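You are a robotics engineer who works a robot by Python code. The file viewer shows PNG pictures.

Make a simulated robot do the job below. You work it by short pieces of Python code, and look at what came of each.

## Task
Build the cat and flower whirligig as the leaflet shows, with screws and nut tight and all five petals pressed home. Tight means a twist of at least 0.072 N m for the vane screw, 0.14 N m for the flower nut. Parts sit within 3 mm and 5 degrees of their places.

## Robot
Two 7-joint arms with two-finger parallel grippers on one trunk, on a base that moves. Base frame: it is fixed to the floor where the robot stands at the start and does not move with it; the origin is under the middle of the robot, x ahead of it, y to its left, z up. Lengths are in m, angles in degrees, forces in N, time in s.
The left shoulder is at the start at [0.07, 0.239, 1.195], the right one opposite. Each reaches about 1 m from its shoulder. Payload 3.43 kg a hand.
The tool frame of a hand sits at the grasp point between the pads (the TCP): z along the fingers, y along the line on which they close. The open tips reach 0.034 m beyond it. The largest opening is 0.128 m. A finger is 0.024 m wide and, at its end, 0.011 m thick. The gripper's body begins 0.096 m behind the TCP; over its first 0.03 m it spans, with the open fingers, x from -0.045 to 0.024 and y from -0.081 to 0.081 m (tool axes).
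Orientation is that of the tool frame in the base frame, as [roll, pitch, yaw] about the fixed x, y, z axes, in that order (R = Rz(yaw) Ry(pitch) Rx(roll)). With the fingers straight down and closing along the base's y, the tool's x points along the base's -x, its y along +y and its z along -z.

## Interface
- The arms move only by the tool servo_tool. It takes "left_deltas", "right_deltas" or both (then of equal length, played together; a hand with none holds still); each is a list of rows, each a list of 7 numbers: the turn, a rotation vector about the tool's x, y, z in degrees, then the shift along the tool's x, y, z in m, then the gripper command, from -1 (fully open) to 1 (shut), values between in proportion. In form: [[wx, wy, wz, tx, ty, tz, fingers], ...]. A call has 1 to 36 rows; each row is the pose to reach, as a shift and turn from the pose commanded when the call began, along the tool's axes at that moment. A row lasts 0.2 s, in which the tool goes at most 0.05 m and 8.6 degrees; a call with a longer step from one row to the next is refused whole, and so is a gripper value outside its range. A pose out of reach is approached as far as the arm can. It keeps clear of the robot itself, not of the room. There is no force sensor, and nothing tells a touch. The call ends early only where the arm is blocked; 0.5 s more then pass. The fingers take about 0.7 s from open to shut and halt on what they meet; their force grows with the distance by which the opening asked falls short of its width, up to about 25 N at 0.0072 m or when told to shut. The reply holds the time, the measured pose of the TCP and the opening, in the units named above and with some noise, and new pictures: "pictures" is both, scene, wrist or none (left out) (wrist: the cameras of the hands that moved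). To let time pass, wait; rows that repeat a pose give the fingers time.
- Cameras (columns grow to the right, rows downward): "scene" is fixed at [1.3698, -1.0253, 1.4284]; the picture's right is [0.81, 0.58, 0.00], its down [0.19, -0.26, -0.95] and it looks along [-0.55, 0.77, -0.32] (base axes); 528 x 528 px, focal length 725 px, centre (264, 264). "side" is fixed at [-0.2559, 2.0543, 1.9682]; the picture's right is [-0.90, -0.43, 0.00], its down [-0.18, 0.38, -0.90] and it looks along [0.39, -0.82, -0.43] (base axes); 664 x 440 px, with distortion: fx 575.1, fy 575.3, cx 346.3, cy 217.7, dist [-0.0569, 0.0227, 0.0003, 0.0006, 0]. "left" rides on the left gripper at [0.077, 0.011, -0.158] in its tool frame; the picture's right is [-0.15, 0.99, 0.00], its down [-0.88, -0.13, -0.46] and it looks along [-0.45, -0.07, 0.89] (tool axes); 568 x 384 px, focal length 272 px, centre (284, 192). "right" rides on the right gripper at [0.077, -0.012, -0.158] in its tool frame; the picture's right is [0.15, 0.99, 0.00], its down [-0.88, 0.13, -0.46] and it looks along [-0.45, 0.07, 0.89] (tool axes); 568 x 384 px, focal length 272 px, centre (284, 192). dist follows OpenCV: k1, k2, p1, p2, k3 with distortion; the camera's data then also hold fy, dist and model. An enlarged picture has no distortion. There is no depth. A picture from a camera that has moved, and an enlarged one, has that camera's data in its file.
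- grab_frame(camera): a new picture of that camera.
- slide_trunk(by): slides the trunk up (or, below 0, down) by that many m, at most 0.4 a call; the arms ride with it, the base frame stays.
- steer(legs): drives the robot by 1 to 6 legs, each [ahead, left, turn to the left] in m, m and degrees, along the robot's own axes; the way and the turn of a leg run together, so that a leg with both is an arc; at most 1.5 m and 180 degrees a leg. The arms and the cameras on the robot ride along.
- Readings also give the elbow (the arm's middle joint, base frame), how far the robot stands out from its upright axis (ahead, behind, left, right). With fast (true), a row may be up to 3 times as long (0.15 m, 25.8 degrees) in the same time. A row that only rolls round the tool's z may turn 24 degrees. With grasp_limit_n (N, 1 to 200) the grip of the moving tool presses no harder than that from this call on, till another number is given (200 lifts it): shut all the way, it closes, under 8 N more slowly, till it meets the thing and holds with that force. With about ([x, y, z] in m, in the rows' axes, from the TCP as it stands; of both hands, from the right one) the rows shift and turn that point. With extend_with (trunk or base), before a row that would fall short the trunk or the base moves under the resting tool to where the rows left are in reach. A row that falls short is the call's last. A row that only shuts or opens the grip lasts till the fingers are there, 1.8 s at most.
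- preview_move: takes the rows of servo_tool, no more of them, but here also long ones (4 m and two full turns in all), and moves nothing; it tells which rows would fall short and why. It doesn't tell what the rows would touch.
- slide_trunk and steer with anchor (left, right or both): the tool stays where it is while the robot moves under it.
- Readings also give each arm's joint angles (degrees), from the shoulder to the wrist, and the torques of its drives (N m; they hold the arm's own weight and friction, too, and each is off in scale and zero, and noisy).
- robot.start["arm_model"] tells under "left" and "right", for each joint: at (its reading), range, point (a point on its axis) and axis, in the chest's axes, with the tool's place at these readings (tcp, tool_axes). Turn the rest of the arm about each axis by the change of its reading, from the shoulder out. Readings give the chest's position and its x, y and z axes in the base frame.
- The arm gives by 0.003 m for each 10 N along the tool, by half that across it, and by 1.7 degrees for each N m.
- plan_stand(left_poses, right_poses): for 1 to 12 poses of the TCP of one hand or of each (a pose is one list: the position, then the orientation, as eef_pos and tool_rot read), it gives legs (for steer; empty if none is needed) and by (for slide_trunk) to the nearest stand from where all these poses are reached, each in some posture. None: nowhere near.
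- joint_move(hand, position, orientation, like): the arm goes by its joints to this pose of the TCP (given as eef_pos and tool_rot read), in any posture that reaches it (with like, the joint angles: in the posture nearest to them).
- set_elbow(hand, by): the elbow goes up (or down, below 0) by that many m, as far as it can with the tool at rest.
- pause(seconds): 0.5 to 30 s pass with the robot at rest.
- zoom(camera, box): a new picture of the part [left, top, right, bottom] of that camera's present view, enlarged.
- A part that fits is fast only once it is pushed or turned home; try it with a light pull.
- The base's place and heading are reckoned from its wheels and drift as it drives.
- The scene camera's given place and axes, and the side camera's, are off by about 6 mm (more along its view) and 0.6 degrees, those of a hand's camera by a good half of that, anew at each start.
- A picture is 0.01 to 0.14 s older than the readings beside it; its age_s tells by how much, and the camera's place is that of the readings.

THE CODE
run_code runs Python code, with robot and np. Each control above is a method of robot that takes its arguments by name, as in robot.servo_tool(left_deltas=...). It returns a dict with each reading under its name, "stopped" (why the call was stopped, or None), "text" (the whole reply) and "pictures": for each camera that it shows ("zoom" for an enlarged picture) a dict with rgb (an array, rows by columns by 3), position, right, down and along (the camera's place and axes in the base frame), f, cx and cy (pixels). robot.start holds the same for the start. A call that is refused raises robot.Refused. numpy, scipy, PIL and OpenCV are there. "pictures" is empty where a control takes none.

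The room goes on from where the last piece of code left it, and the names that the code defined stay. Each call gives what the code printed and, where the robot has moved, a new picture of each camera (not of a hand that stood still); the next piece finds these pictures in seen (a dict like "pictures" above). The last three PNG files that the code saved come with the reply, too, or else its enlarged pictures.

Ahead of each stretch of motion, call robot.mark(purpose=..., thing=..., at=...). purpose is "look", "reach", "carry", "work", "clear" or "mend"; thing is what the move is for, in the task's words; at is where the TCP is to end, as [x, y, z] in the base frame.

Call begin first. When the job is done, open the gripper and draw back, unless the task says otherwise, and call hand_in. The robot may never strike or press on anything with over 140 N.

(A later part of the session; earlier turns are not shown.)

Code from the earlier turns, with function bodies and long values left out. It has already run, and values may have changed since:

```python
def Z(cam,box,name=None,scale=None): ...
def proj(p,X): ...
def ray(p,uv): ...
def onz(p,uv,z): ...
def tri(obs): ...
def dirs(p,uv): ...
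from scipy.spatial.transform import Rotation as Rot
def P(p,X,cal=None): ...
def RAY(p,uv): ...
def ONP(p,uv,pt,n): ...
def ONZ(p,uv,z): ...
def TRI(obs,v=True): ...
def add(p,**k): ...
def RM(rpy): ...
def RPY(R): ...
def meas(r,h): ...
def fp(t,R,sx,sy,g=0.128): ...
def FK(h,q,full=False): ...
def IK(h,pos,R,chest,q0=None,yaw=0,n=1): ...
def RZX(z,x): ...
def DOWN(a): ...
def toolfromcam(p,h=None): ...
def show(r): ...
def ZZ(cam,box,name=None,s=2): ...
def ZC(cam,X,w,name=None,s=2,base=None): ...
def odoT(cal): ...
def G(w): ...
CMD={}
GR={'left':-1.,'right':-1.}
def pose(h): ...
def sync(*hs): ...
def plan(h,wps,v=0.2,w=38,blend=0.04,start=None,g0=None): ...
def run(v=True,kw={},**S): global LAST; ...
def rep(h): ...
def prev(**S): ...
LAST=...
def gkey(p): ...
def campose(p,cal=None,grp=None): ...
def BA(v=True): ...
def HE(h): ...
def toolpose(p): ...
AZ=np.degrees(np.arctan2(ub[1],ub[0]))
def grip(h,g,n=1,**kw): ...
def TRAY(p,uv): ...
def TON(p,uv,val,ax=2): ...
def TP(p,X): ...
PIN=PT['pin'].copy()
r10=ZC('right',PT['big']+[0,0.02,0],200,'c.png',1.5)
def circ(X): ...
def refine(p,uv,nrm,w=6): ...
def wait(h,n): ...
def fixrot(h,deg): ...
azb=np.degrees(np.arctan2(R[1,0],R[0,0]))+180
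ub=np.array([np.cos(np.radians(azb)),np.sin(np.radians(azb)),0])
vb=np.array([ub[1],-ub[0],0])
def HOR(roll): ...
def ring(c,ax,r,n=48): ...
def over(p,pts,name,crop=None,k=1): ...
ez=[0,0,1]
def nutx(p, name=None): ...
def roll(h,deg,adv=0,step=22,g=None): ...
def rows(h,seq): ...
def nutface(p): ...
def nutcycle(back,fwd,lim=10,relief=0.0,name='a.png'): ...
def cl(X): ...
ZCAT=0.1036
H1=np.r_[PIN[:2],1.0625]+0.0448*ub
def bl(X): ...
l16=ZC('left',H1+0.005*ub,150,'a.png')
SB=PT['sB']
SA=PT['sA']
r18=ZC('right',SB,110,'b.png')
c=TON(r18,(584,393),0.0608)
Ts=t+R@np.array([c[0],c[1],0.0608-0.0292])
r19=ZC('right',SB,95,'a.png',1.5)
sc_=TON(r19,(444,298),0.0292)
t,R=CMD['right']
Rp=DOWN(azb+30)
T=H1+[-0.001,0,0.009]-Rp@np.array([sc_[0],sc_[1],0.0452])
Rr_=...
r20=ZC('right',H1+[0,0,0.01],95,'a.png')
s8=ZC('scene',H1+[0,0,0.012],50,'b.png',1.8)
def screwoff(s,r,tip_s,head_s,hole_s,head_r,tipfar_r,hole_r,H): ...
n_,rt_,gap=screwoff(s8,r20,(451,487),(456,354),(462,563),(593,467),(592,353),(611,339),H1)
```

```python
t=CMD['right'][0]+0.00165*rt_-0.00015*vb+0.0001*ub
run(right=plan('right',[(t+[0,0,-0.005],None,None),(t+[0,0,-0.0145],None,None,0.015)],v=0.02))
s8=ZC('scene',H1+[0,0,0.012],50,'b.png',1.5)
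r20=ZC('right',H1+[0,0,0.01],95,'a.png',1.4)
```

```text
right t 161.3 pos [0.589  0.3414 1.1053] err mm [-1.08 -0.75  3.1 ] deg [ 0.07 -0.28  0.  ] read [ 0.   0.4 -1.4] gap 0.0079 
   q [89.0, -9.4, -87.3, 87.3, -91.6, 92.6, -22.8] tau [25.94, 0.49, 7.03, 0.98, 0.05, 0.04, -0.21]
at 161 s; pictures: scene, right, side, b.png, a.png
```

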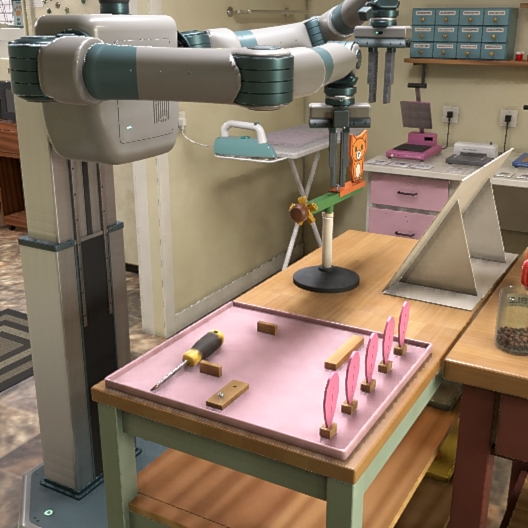

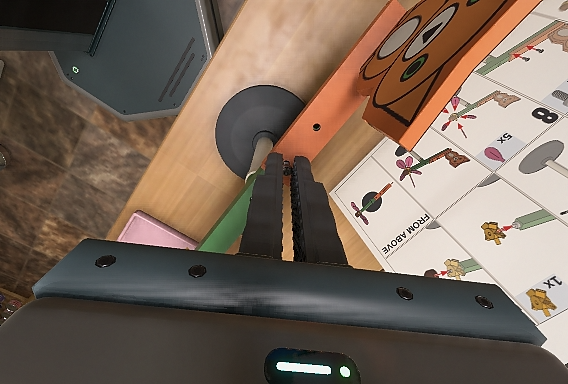

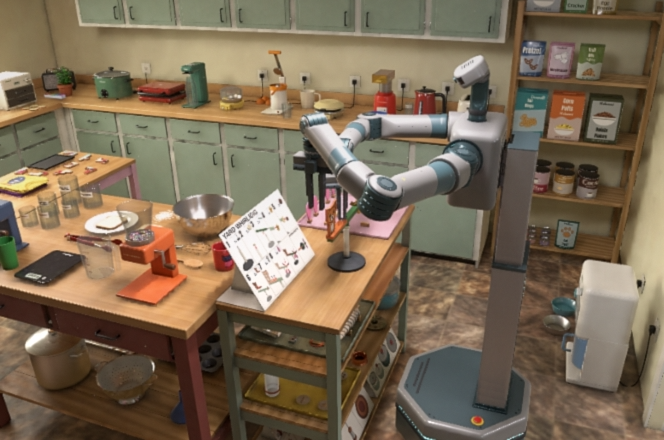

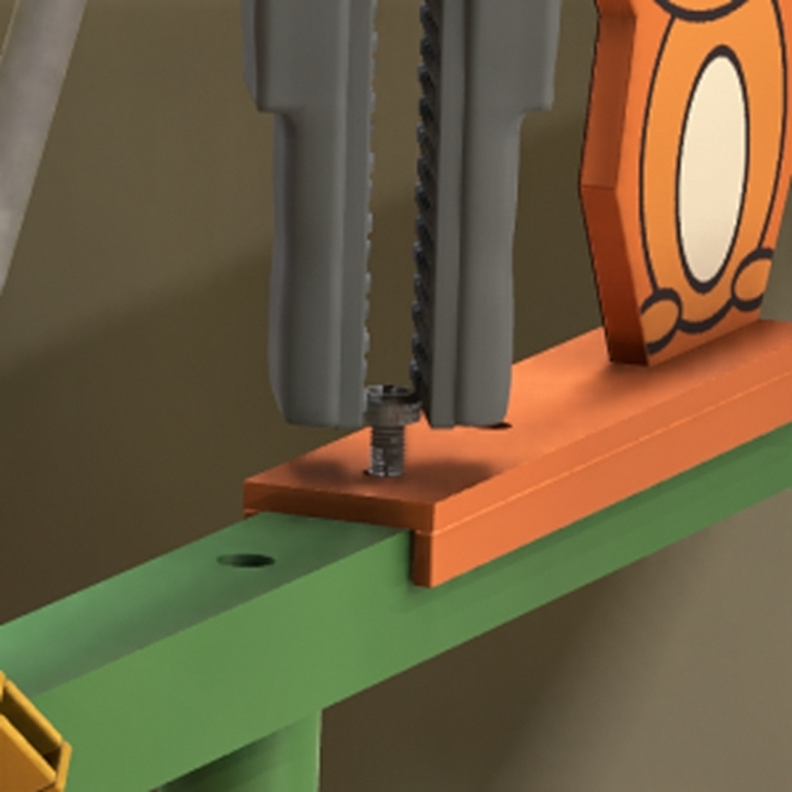

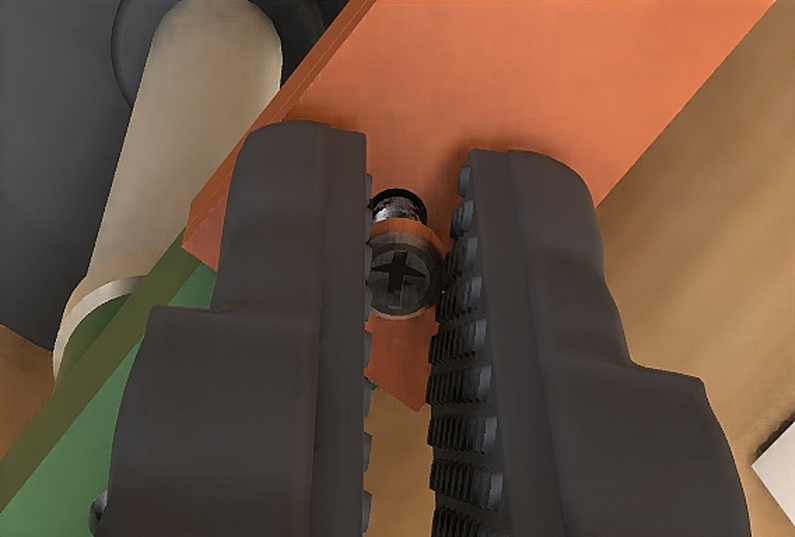

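```python
a=ONP(s8,(391,392),H1,n_);c=ONP(s8,(385,472),H1,n_);print('head above cat',a[2]-c[2])
zh=0.0292+a[2]-c[2]
print('head',TON(r20,(399,272),0.0292),'hole far edge',TON(r20,(399,188),zh),'tip far edge',TON(r20,(399,197),0.0443))
r21=ZC('right',H1+[0,0,0.01],60,'a.png',2)
over(r21,[TP(r21,ring([0.0006,-0.0003,zh],ez,0.0029,24)),TP(r21,ring([0.0006,-0.0003,0.0443],ez,0.0024,24))],'a.png',(420,250,760,560),3)
print(LAST['right_joint torques'])
```

```text
head above cat 0.011343619937361105
head [ 0.0011 -0.0003  0.0292] hole far edge [ 0.0048 -0.0008  0.0405] tip far edge [ 0.0026 -0.0004  0.0443]
[25.94, 0.49, 7.03, 0.98, 0.05, 0.04, -0.21]
at 161 s; pictures: a.png
```

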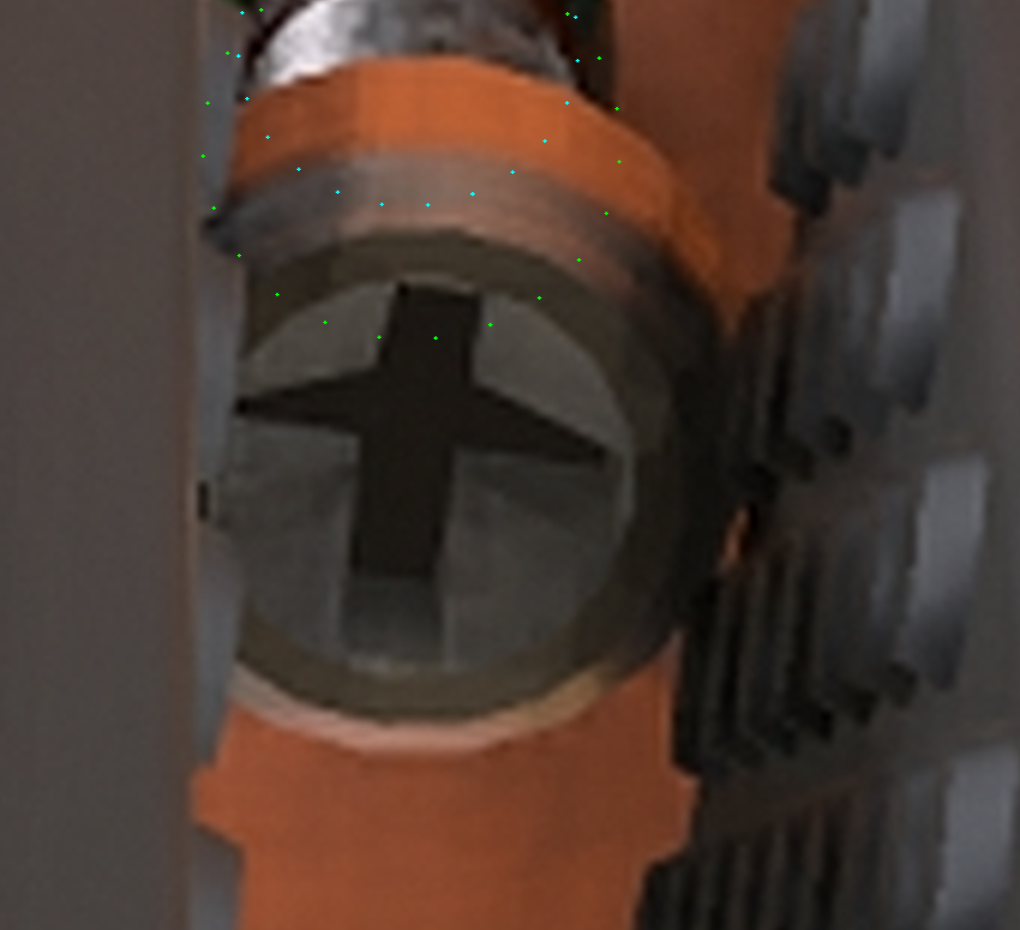

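```python
r22=ZC('right',H1+0.012*ub,110,'b.png',2)
for z in(0.0395,0.0405,0.0415):
    a=TON(r20,(182,247),z);b=TON(r20,(417,412),z);m=(a+b)/2;d=(b-a)/np.linalg.norm(b-a);u=np.array([d[1],-d[0],0]);print(z,np.linalg.norm(a-b),m+0.0149*u,np.degrees(np.arctan2(u[1],u[0])))
over(r21,[TP(r21,ring([0.0006,-0.0003,zh],ez,0.0029,24)),TP(r21,ring([0.0006,-0.0003,0.0443],ez,0.0024,24))],'a.png',(450,190,730,380),3.5)
```

```text
0.0395 0.0282034228121279 [ 0.0025 -0.0005  0.0395] 29.51332003170328
0.0405 0.028344871796057713 [ 0.002  -0.0005  0.0405] 29.513320031703255
0.0415 0.02848632077998755 [ 0.0016 -0.0005  0.0415] 29.51332003170328
at 161 s; pictures: b.png, a.png
```

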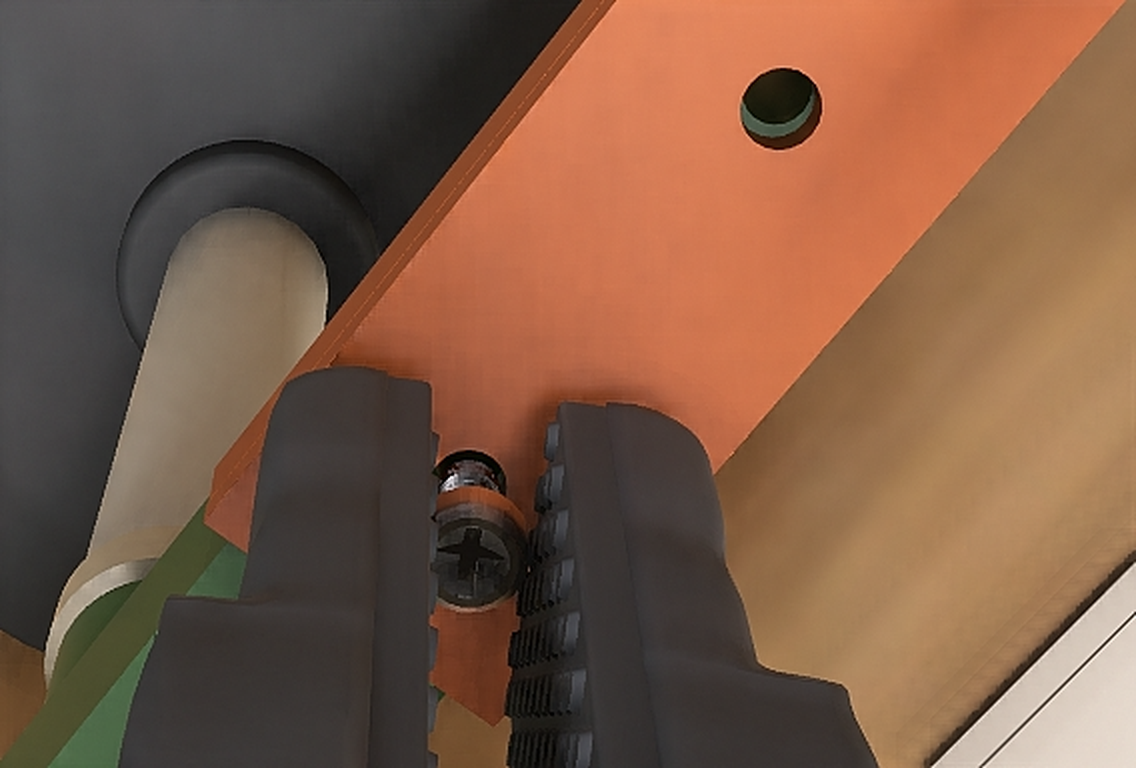

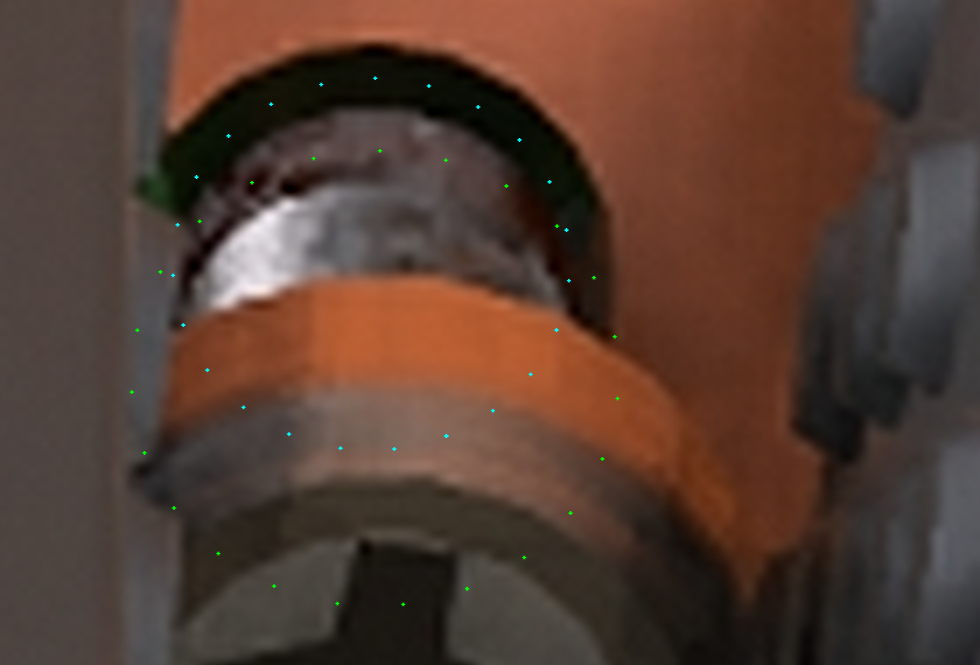

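```python
t,R=CMD['right'];t=t+R@np.array([0.0013,-0.0001,0])
run(right=plan('right',[(t+[0,0,0.0015],None,None),(t+[0,0,0.0012],None,None),(t+[0,0,-0.0015],None,None,0.007)],v=0.01))
s8=ZC('scene',H1+[0,0,0.012],50,'b.png',1.5)
r20=ZC('right',H1+[0,0,0.01],95,'a.png',1.4)
```

```text
right t 162.5 pos [0.5886 0.3415 1.1051] err mm [-0.63 -1.65  4.37] deg [ 0.04 -0.32 -0.  ] read [-0.   0.4 -1.4] gap 0.0079 
   q [89.0, -9.5, -87.3, 87.2, -91.6, 92.6, -22.7] tau [24.77, 0.48, 6.99, 1.73, 0.11, -0.24, -0.22]
at 163 s; pictures: scene, side, b.png, a.png
```

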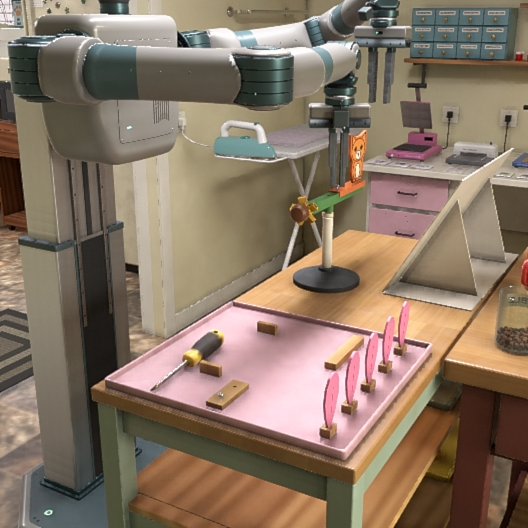

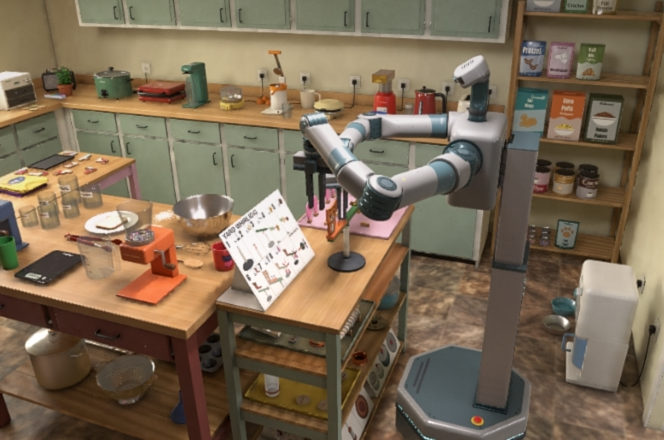

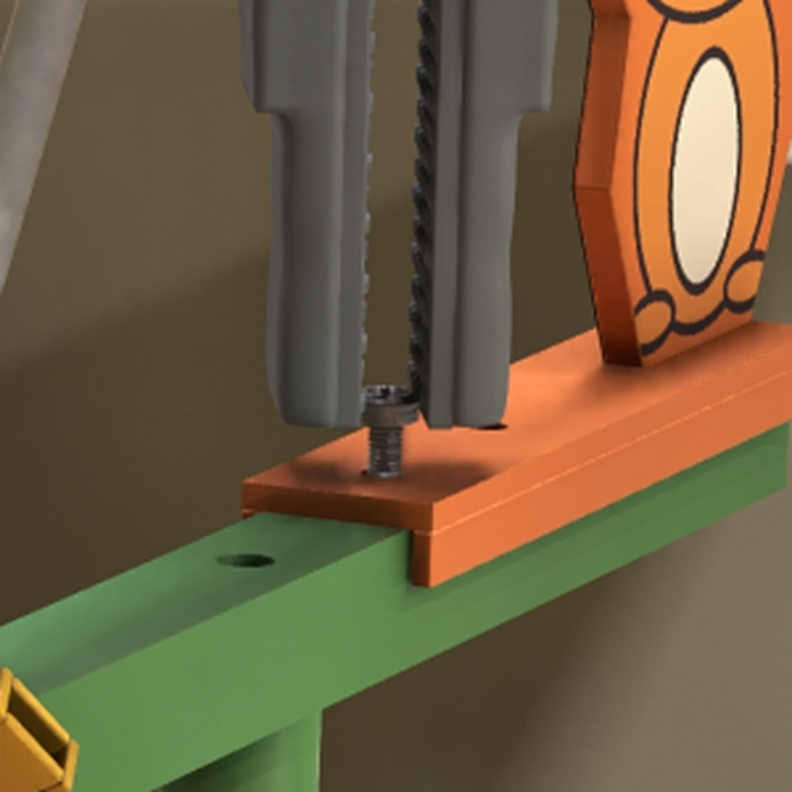

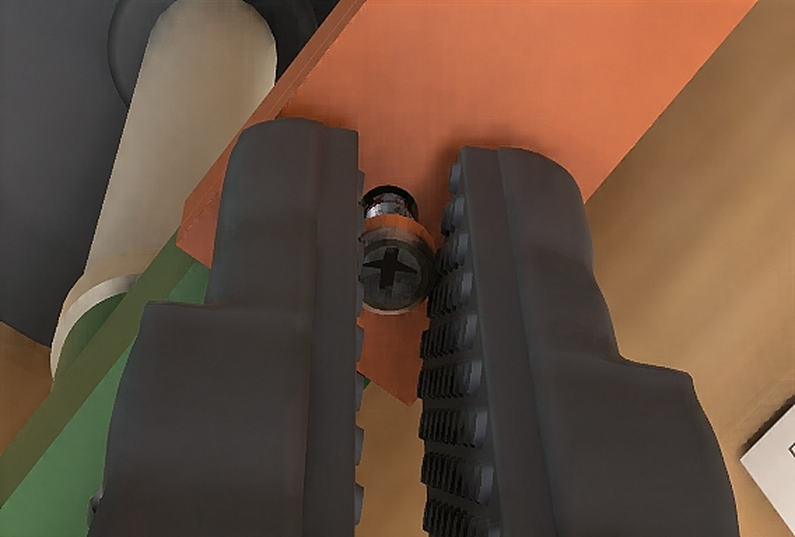

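```python
t,R=CMD['right']
run(right=plan('right',[(t+[0,0,0.005],None,None)],v=0.015))
s8=ZC('scene',H1+[0,0,0.012],50,'b.png',1.5)
RB=[235,112,345,186]
r22=ZZ('right',RB,'a.png',2)
```

```text
right t 163.4 pos [0.5884 0.3417 1.1063] err mm [-0.87 -1.51  0.65] deg [-0.05 -0.21 -0.03] read [-0.8  0.8 -0.2] gap 0.0079 
   q [89.2, -9.6, -87.2, 87.3, -91.3, 92.8, -22.6] tau [28.48, 0.95, 9.13, 1.76, 0.24, 0.06, -0.18]
at 163 s; pictures: scene, side, b.png, a.png
```

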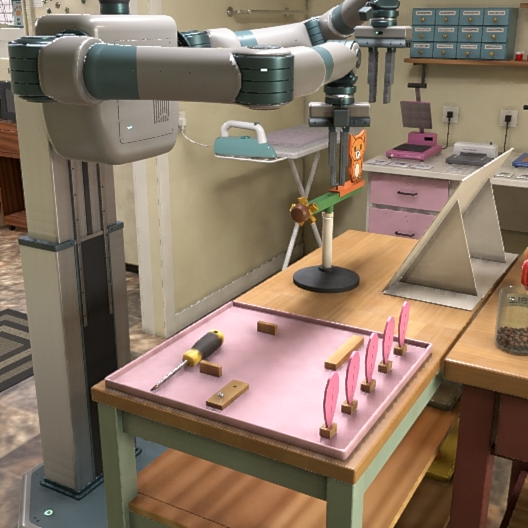

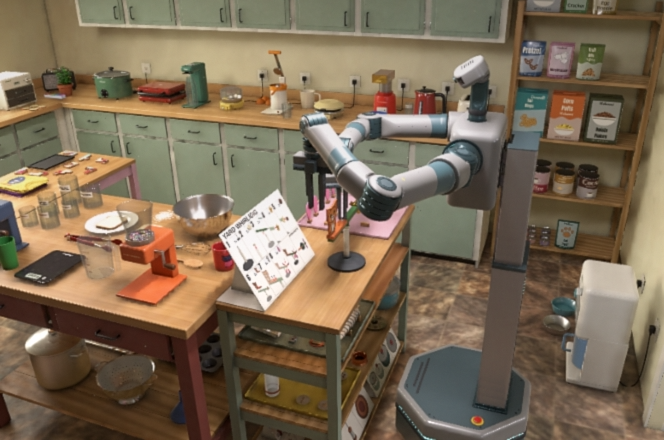

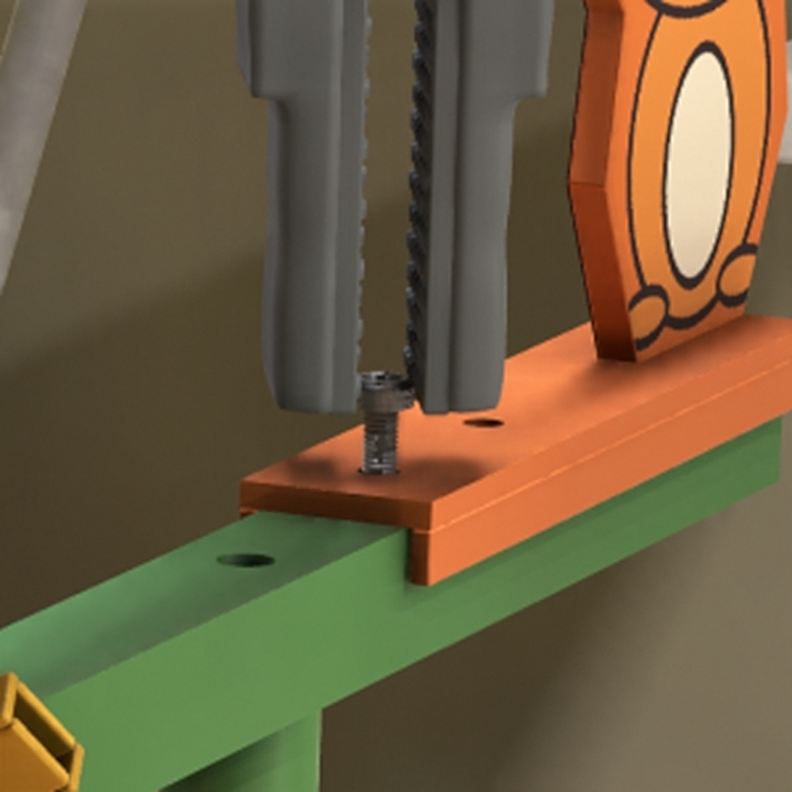

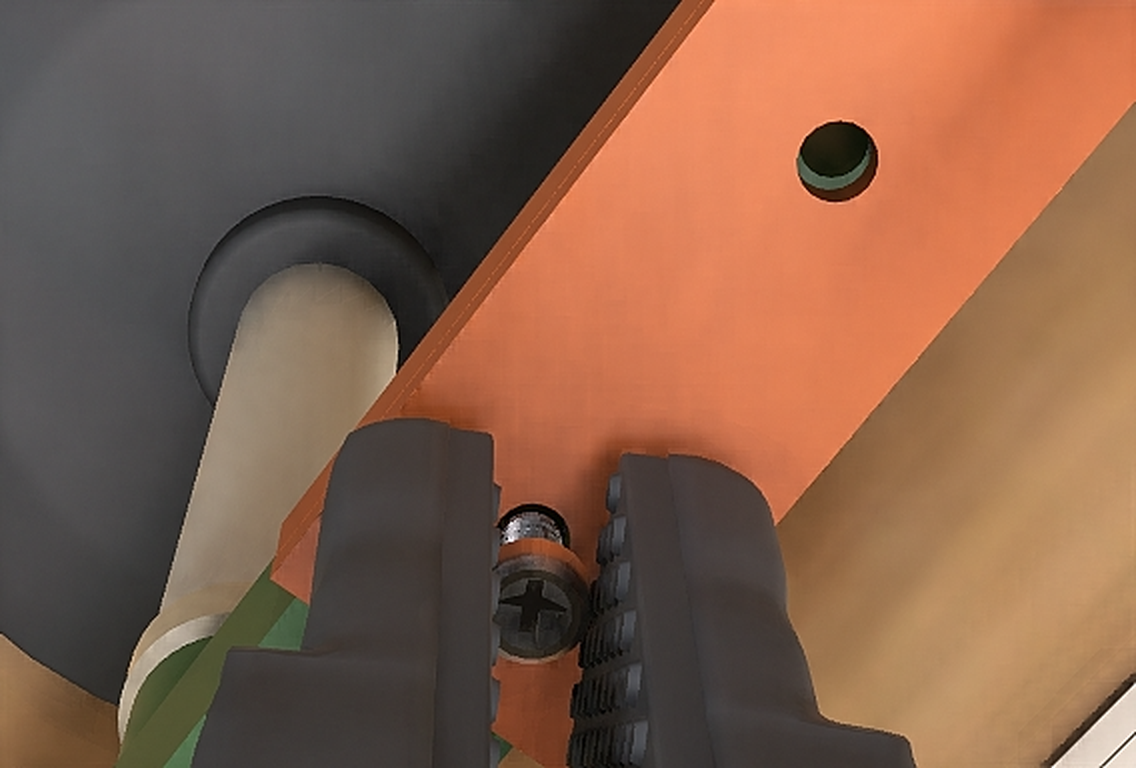

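```python
a=ONP(s8,(384,378),H1,n_);c=ONP(s8,(379,470),H1,n_);zh=0.0292+a[2]-c[2];print(zh)
for z in(zh-0.001,zh,zh+0.001,zh+0.002):
    h2=TON(r22,(837,161),z);far=TON(r22,(533,504),z);e1=TON(r22,(1136,103),z);e2=TON(r22,(778,525),z);u=(e1-e2)/np.linalg.norm(e1-e2);k=TON(r22,(272,577),z)
    print(round(z,4),'h1 from h2',h2-0.0369*u,'from far edge',far-[0.0029,0,0],'corner to h2 along',(h2-k)@u,'width',np.cross(u,e2-k)[2],'az',np.degrees(np.arctan2(u[1],u[0])))
print('tip far',TON(r22,(533,512),0.0443),'head ring',TON(r22,(533,611),0.0292))
```

```text
0.04223307711609614
0.0412 h1 from h2 [ 0.001  -0.0007  0.0412] from far edge [ 0.0015 -0.0007  0.0412] corner to h2 along 0.050726082097778014 width 0.028434016690726982 az 28.621944950554354
0.0422 h1 from h2 [ 0.0007 -0.0006  0.0422] from far edge [ 0.0011 -0.0006  0.0422] corner to h2 along 0.050978297027408956 width 0.028575393340020606 az 28.621944950554354
0.0432 h1 from h2 [ 0.0005 -0.0004  0.0432] from far edge [ 0.0007 -0.0006  0.0432] corner to h2 along 0.05123051195703987 width 0.028716769989314224 az 28.621944950554354
0.0442 h1 from h2 [ 0.0003 -0.0002  0.0442] from far edge [ 0.0004 -0.0005  0.0442] corner to h2 along 0.05148272688667084 width 0.02885814663860784 az 28.621944950554354
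tip far [ 0.0026 -0.0004  0.0443] head ring [ 0.0006 -0.0003  0.0292]
at 163 s; pictures: none, as the robot has not moved
```

```python
t,R=CMD['right'];t=t+R@np.array([0.0008,-0.0003,0])
run(right=plan('right',[(t,None,None),(t+[0,0,-0.0035],None,None,0.006)],v=0.004))
s8=ZC('scene',H1+[0,0,0.012],50,'b.png',1.5)
r22=ZZ('right',RB,'a.png',1.6)
```

```text
right t 164.8 pos [0.5879 0.3432 1.1032] err mm [-0.66 -0.4   1.01] deg [ 0.03 -0.14  0.06] read [ 0.3 -1.4 -1.5] gap 0.0079 
   q [88.9, -9.7, -87.4, 87.2, -91.6, 92.5, -22.6] tau [26.74, 0.39, 8.69, 1.86, 0.0, -0.24, -0.2]
at 165 s; pictures: scene, right, side, b.png, a.png
```

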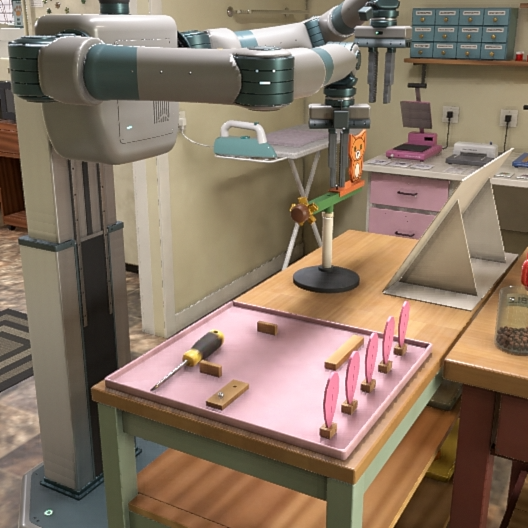

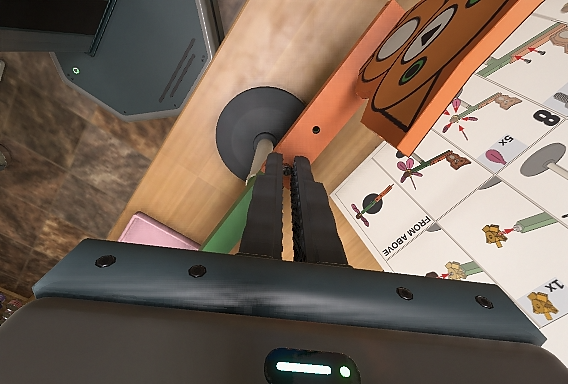

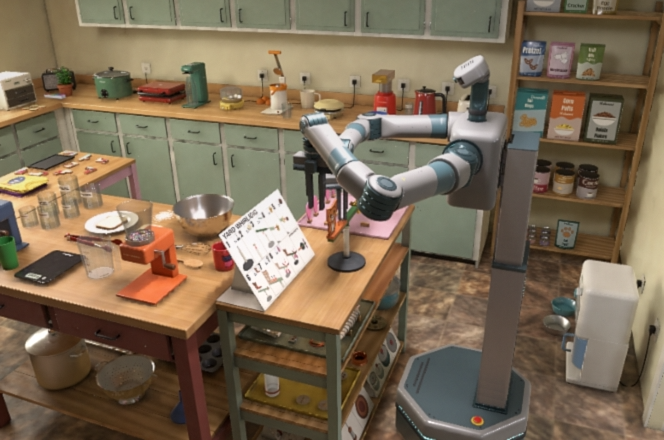

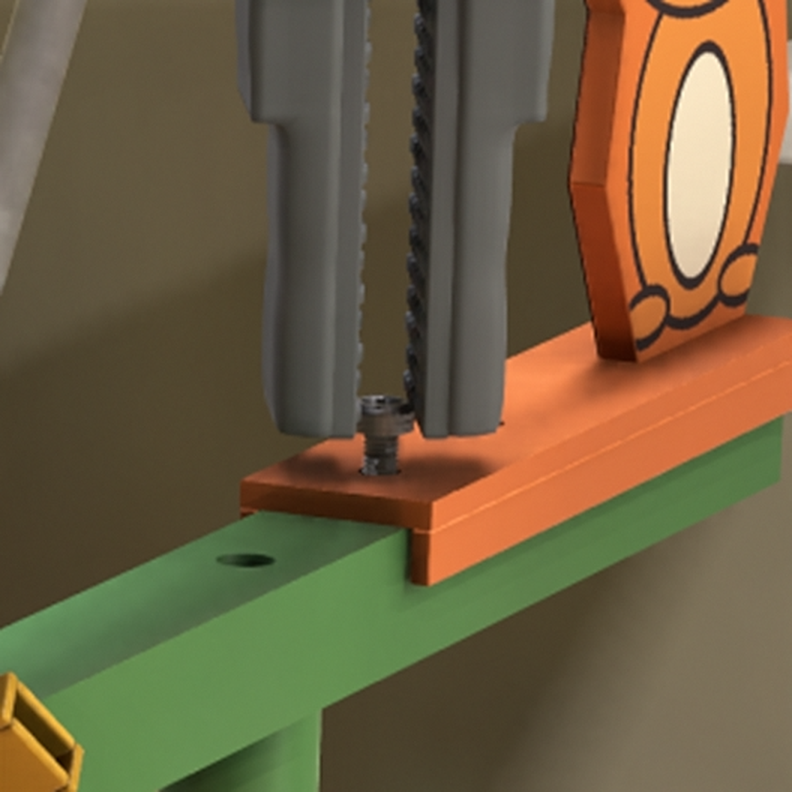

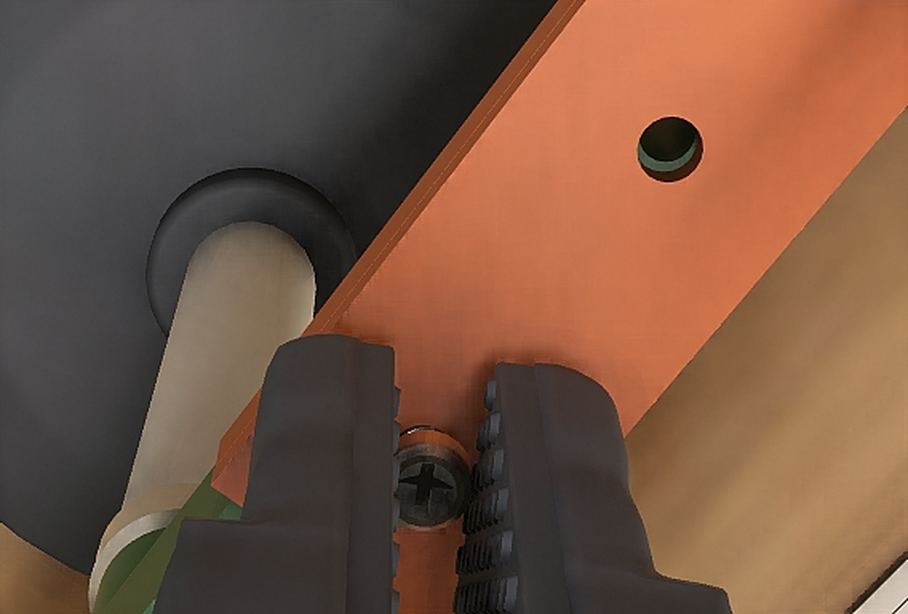

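```python
def rollp(h,deg,adv,pt,axis=(0,0,1),step=20,g=None,start=None):
    t,R=start or CMD[h];n=max(1,int(np.ceil(abs(deg)/step)));g=GR[h] if g is None else g;pt=np.array(pt,float);axis=np.array(axis,float)/np.linalg.norm(axis);out=[]
    for i in range(1,n+1):
        Q=R@Rot.from_rotvec(axis*np.radians(deg*i/n)).as_matrix();out.append((t+R@(pt+axis*adv*i/n)-Q@pt,Q,g))
    return out
t,R=CMD['right']
robot.mark(purpose='work',thing='vane screw',at=[float(x) for x in t+[0,0,-0.0035]])
run(right=plan('right',[(t+[0,0,-0.0035],None,None)],v=0.008))
s8=ZC('scene',H1+[0,0,0.012],50,'b.png',1.5)
```

```text
right t 165.9 pos [0.5877 0.3428 1.1007] err mm [-0.87 -0.81  1.98] deg [ 0.04 -0.24 -0.01] read [ 0.4 -0.2 -0.4] gap 0.0079 
   q [88.7, -9.7, -87.6, 87.1, -91.7, 92.4, -22.7] tau [26.57, 1.93, 8.06, 1.44, 0.13, 0.24, -0.19]
at 166 s; pictures: scene, side, b.png
```

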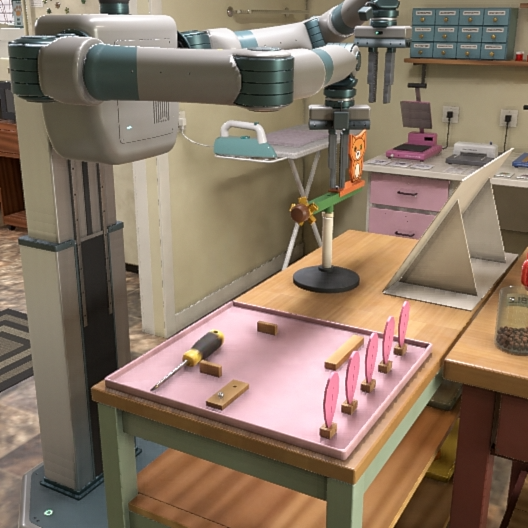

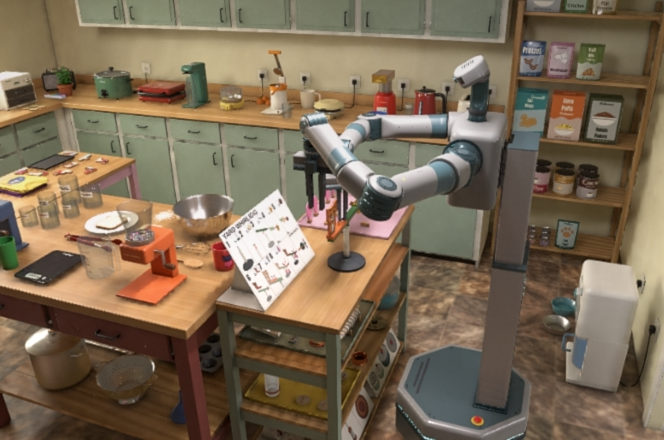

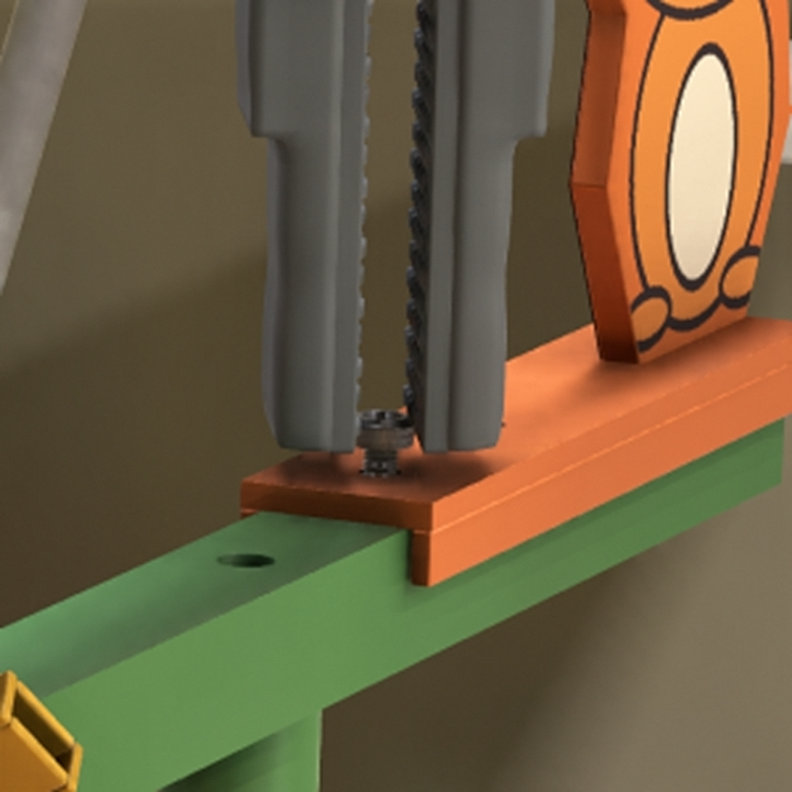

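```python
run(right=rollp('right',120,-0.0002,[0.0006,-0.0003,0.03],step=15))
s8=ZC('scene',H1+[0,0,0.012],50,'a.png',1.3)
t,R=CMD['right']
run(right=plan('right',[(t+[0,0,0.002],None,None)],v=0.008))
s9=ZC('scene',H1+[0,0,0.012],50,'b.png',1.3)
```

```text
right t 168.2 pos [0.5869 0.3414 1.1003] err mm [-0.43 -2.24  1.44] deg [-0.34  0.02 -0.26] read [ 0.1  0.  -0.5] gap 0.0079 
   q [86.8, -10.0, -85.9, 87.1, -93.6, 94.5, 97.6] tau [26.74, 0.31, 8.68, 1.43, -0.06, -0.42, -0.16]
right t 169.1 pos [0.5884 0.3411 1.1006] err mm [ 1.01 -2.48 -0.3 ] deg [-0.32  0.07 -0.03] read [-1.4  0.6 -0.3] gap 0.0079 
   q [86.9, -10.0, -85.9, 87.0, -93.5, 94.6, 97.4] tau [28.32, -1.39, 10.04, 2.08, 0.06, -0.51, -0.22]
at 169 s; pictures: scene, right, side, a.png, b.png
```

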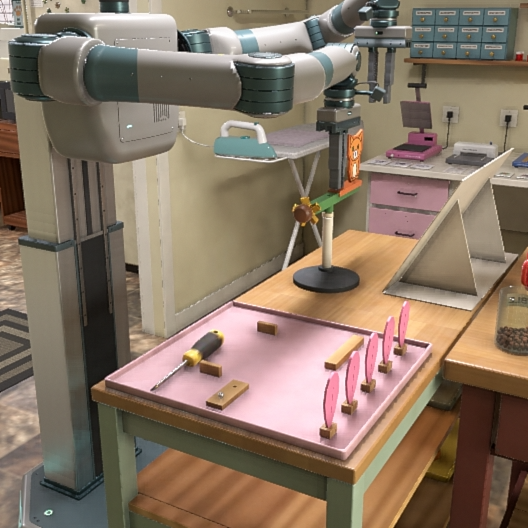

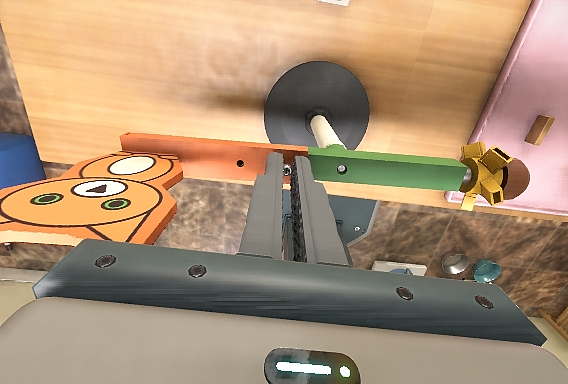

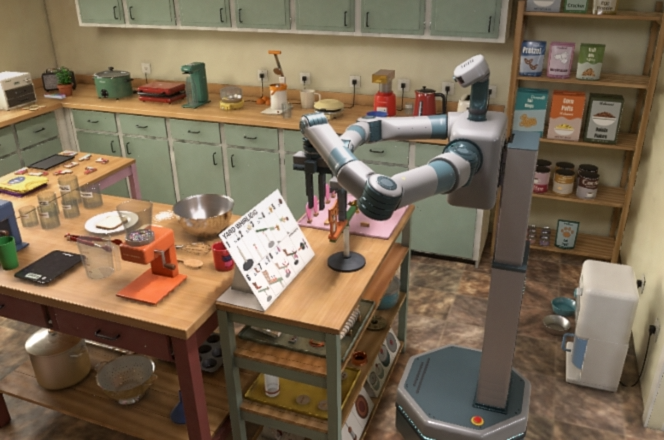

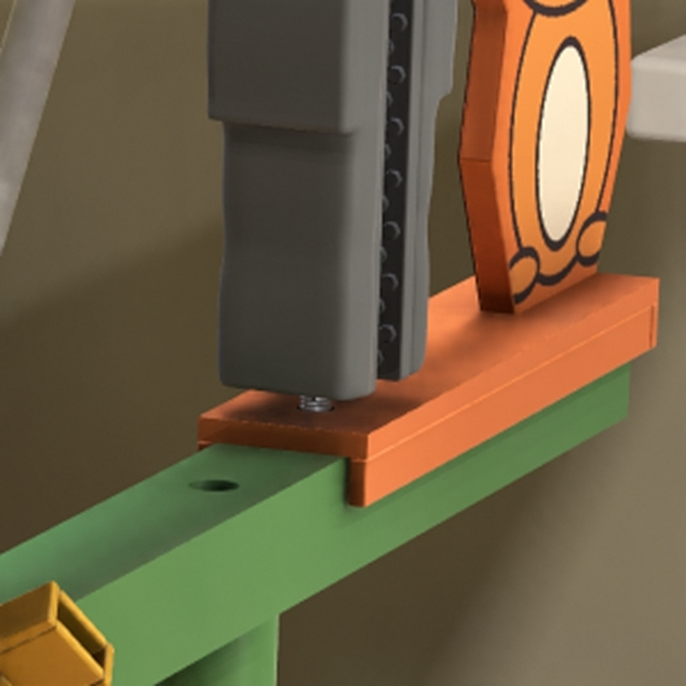

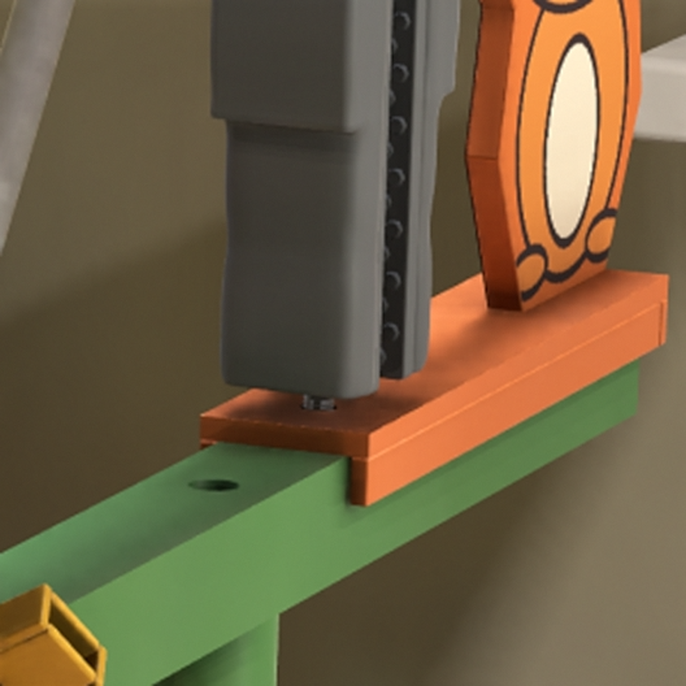

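```python
t,R=CMD['right']
robot.mark(purpose='clear',thing='vane screw',at=[float(x) for x in t+[0,0,0.04]])
grip('right',G(0.018))
Rr_=plan('right',[(t+[0,0,0.045],None,None,0.1),([0.64,0.12,1.16],DOWN(50),None),(SA+[0,0.02,0.14],DOWN(AZ),G(0.022)),(SA+[0,0,0.06],None,None,0.1)],v=0.23)
robot.mark(purpose='reach',thing='vane screw',at=[float(SA[0]),float(SA[1]),0.911])
run(right=Rr_)
r18=ZC('right',SA,110,'a.png',1.6)
s9=ZC('scene',PIN+0.02*ub,100,'b.png',2)
d9=ZC('side',PIN+0.02*ub,110,'c.png',1.6)
```

```text
right t 169.6 pos [0.5874 0.343  1.1006] err mm [ 0.05 -0.56 -0.27] deg [-0.23  0.04 -0.17] read [-0.4  1.2  0.8] gap 0.018 
   q [87.0, -10.0, -85.9, 86.9, -93.4, 94.7, 97.4] tau [27.69, 0.74, 8.95, 1.84, 0.08, 0.0, -0.21]
right t 175.2 pos [ 0.7491 -0.2683  0.9426] err mm [ 2.35 -0.75  0.6 ] deg [ 0.03 -0.32 -0.23] read [-0.5 -2.3  0.4] gap 0.0205 
   q [71.6, 60.5, -88.1, 97.5, -101.3, 76.8, -51.6] tau [23.18, 6.14, 9.14, 2.99, 0.09, -0.05, -0.23]
at 175 s; pictures: scene, right, side, a.png, b.png, c.png
```

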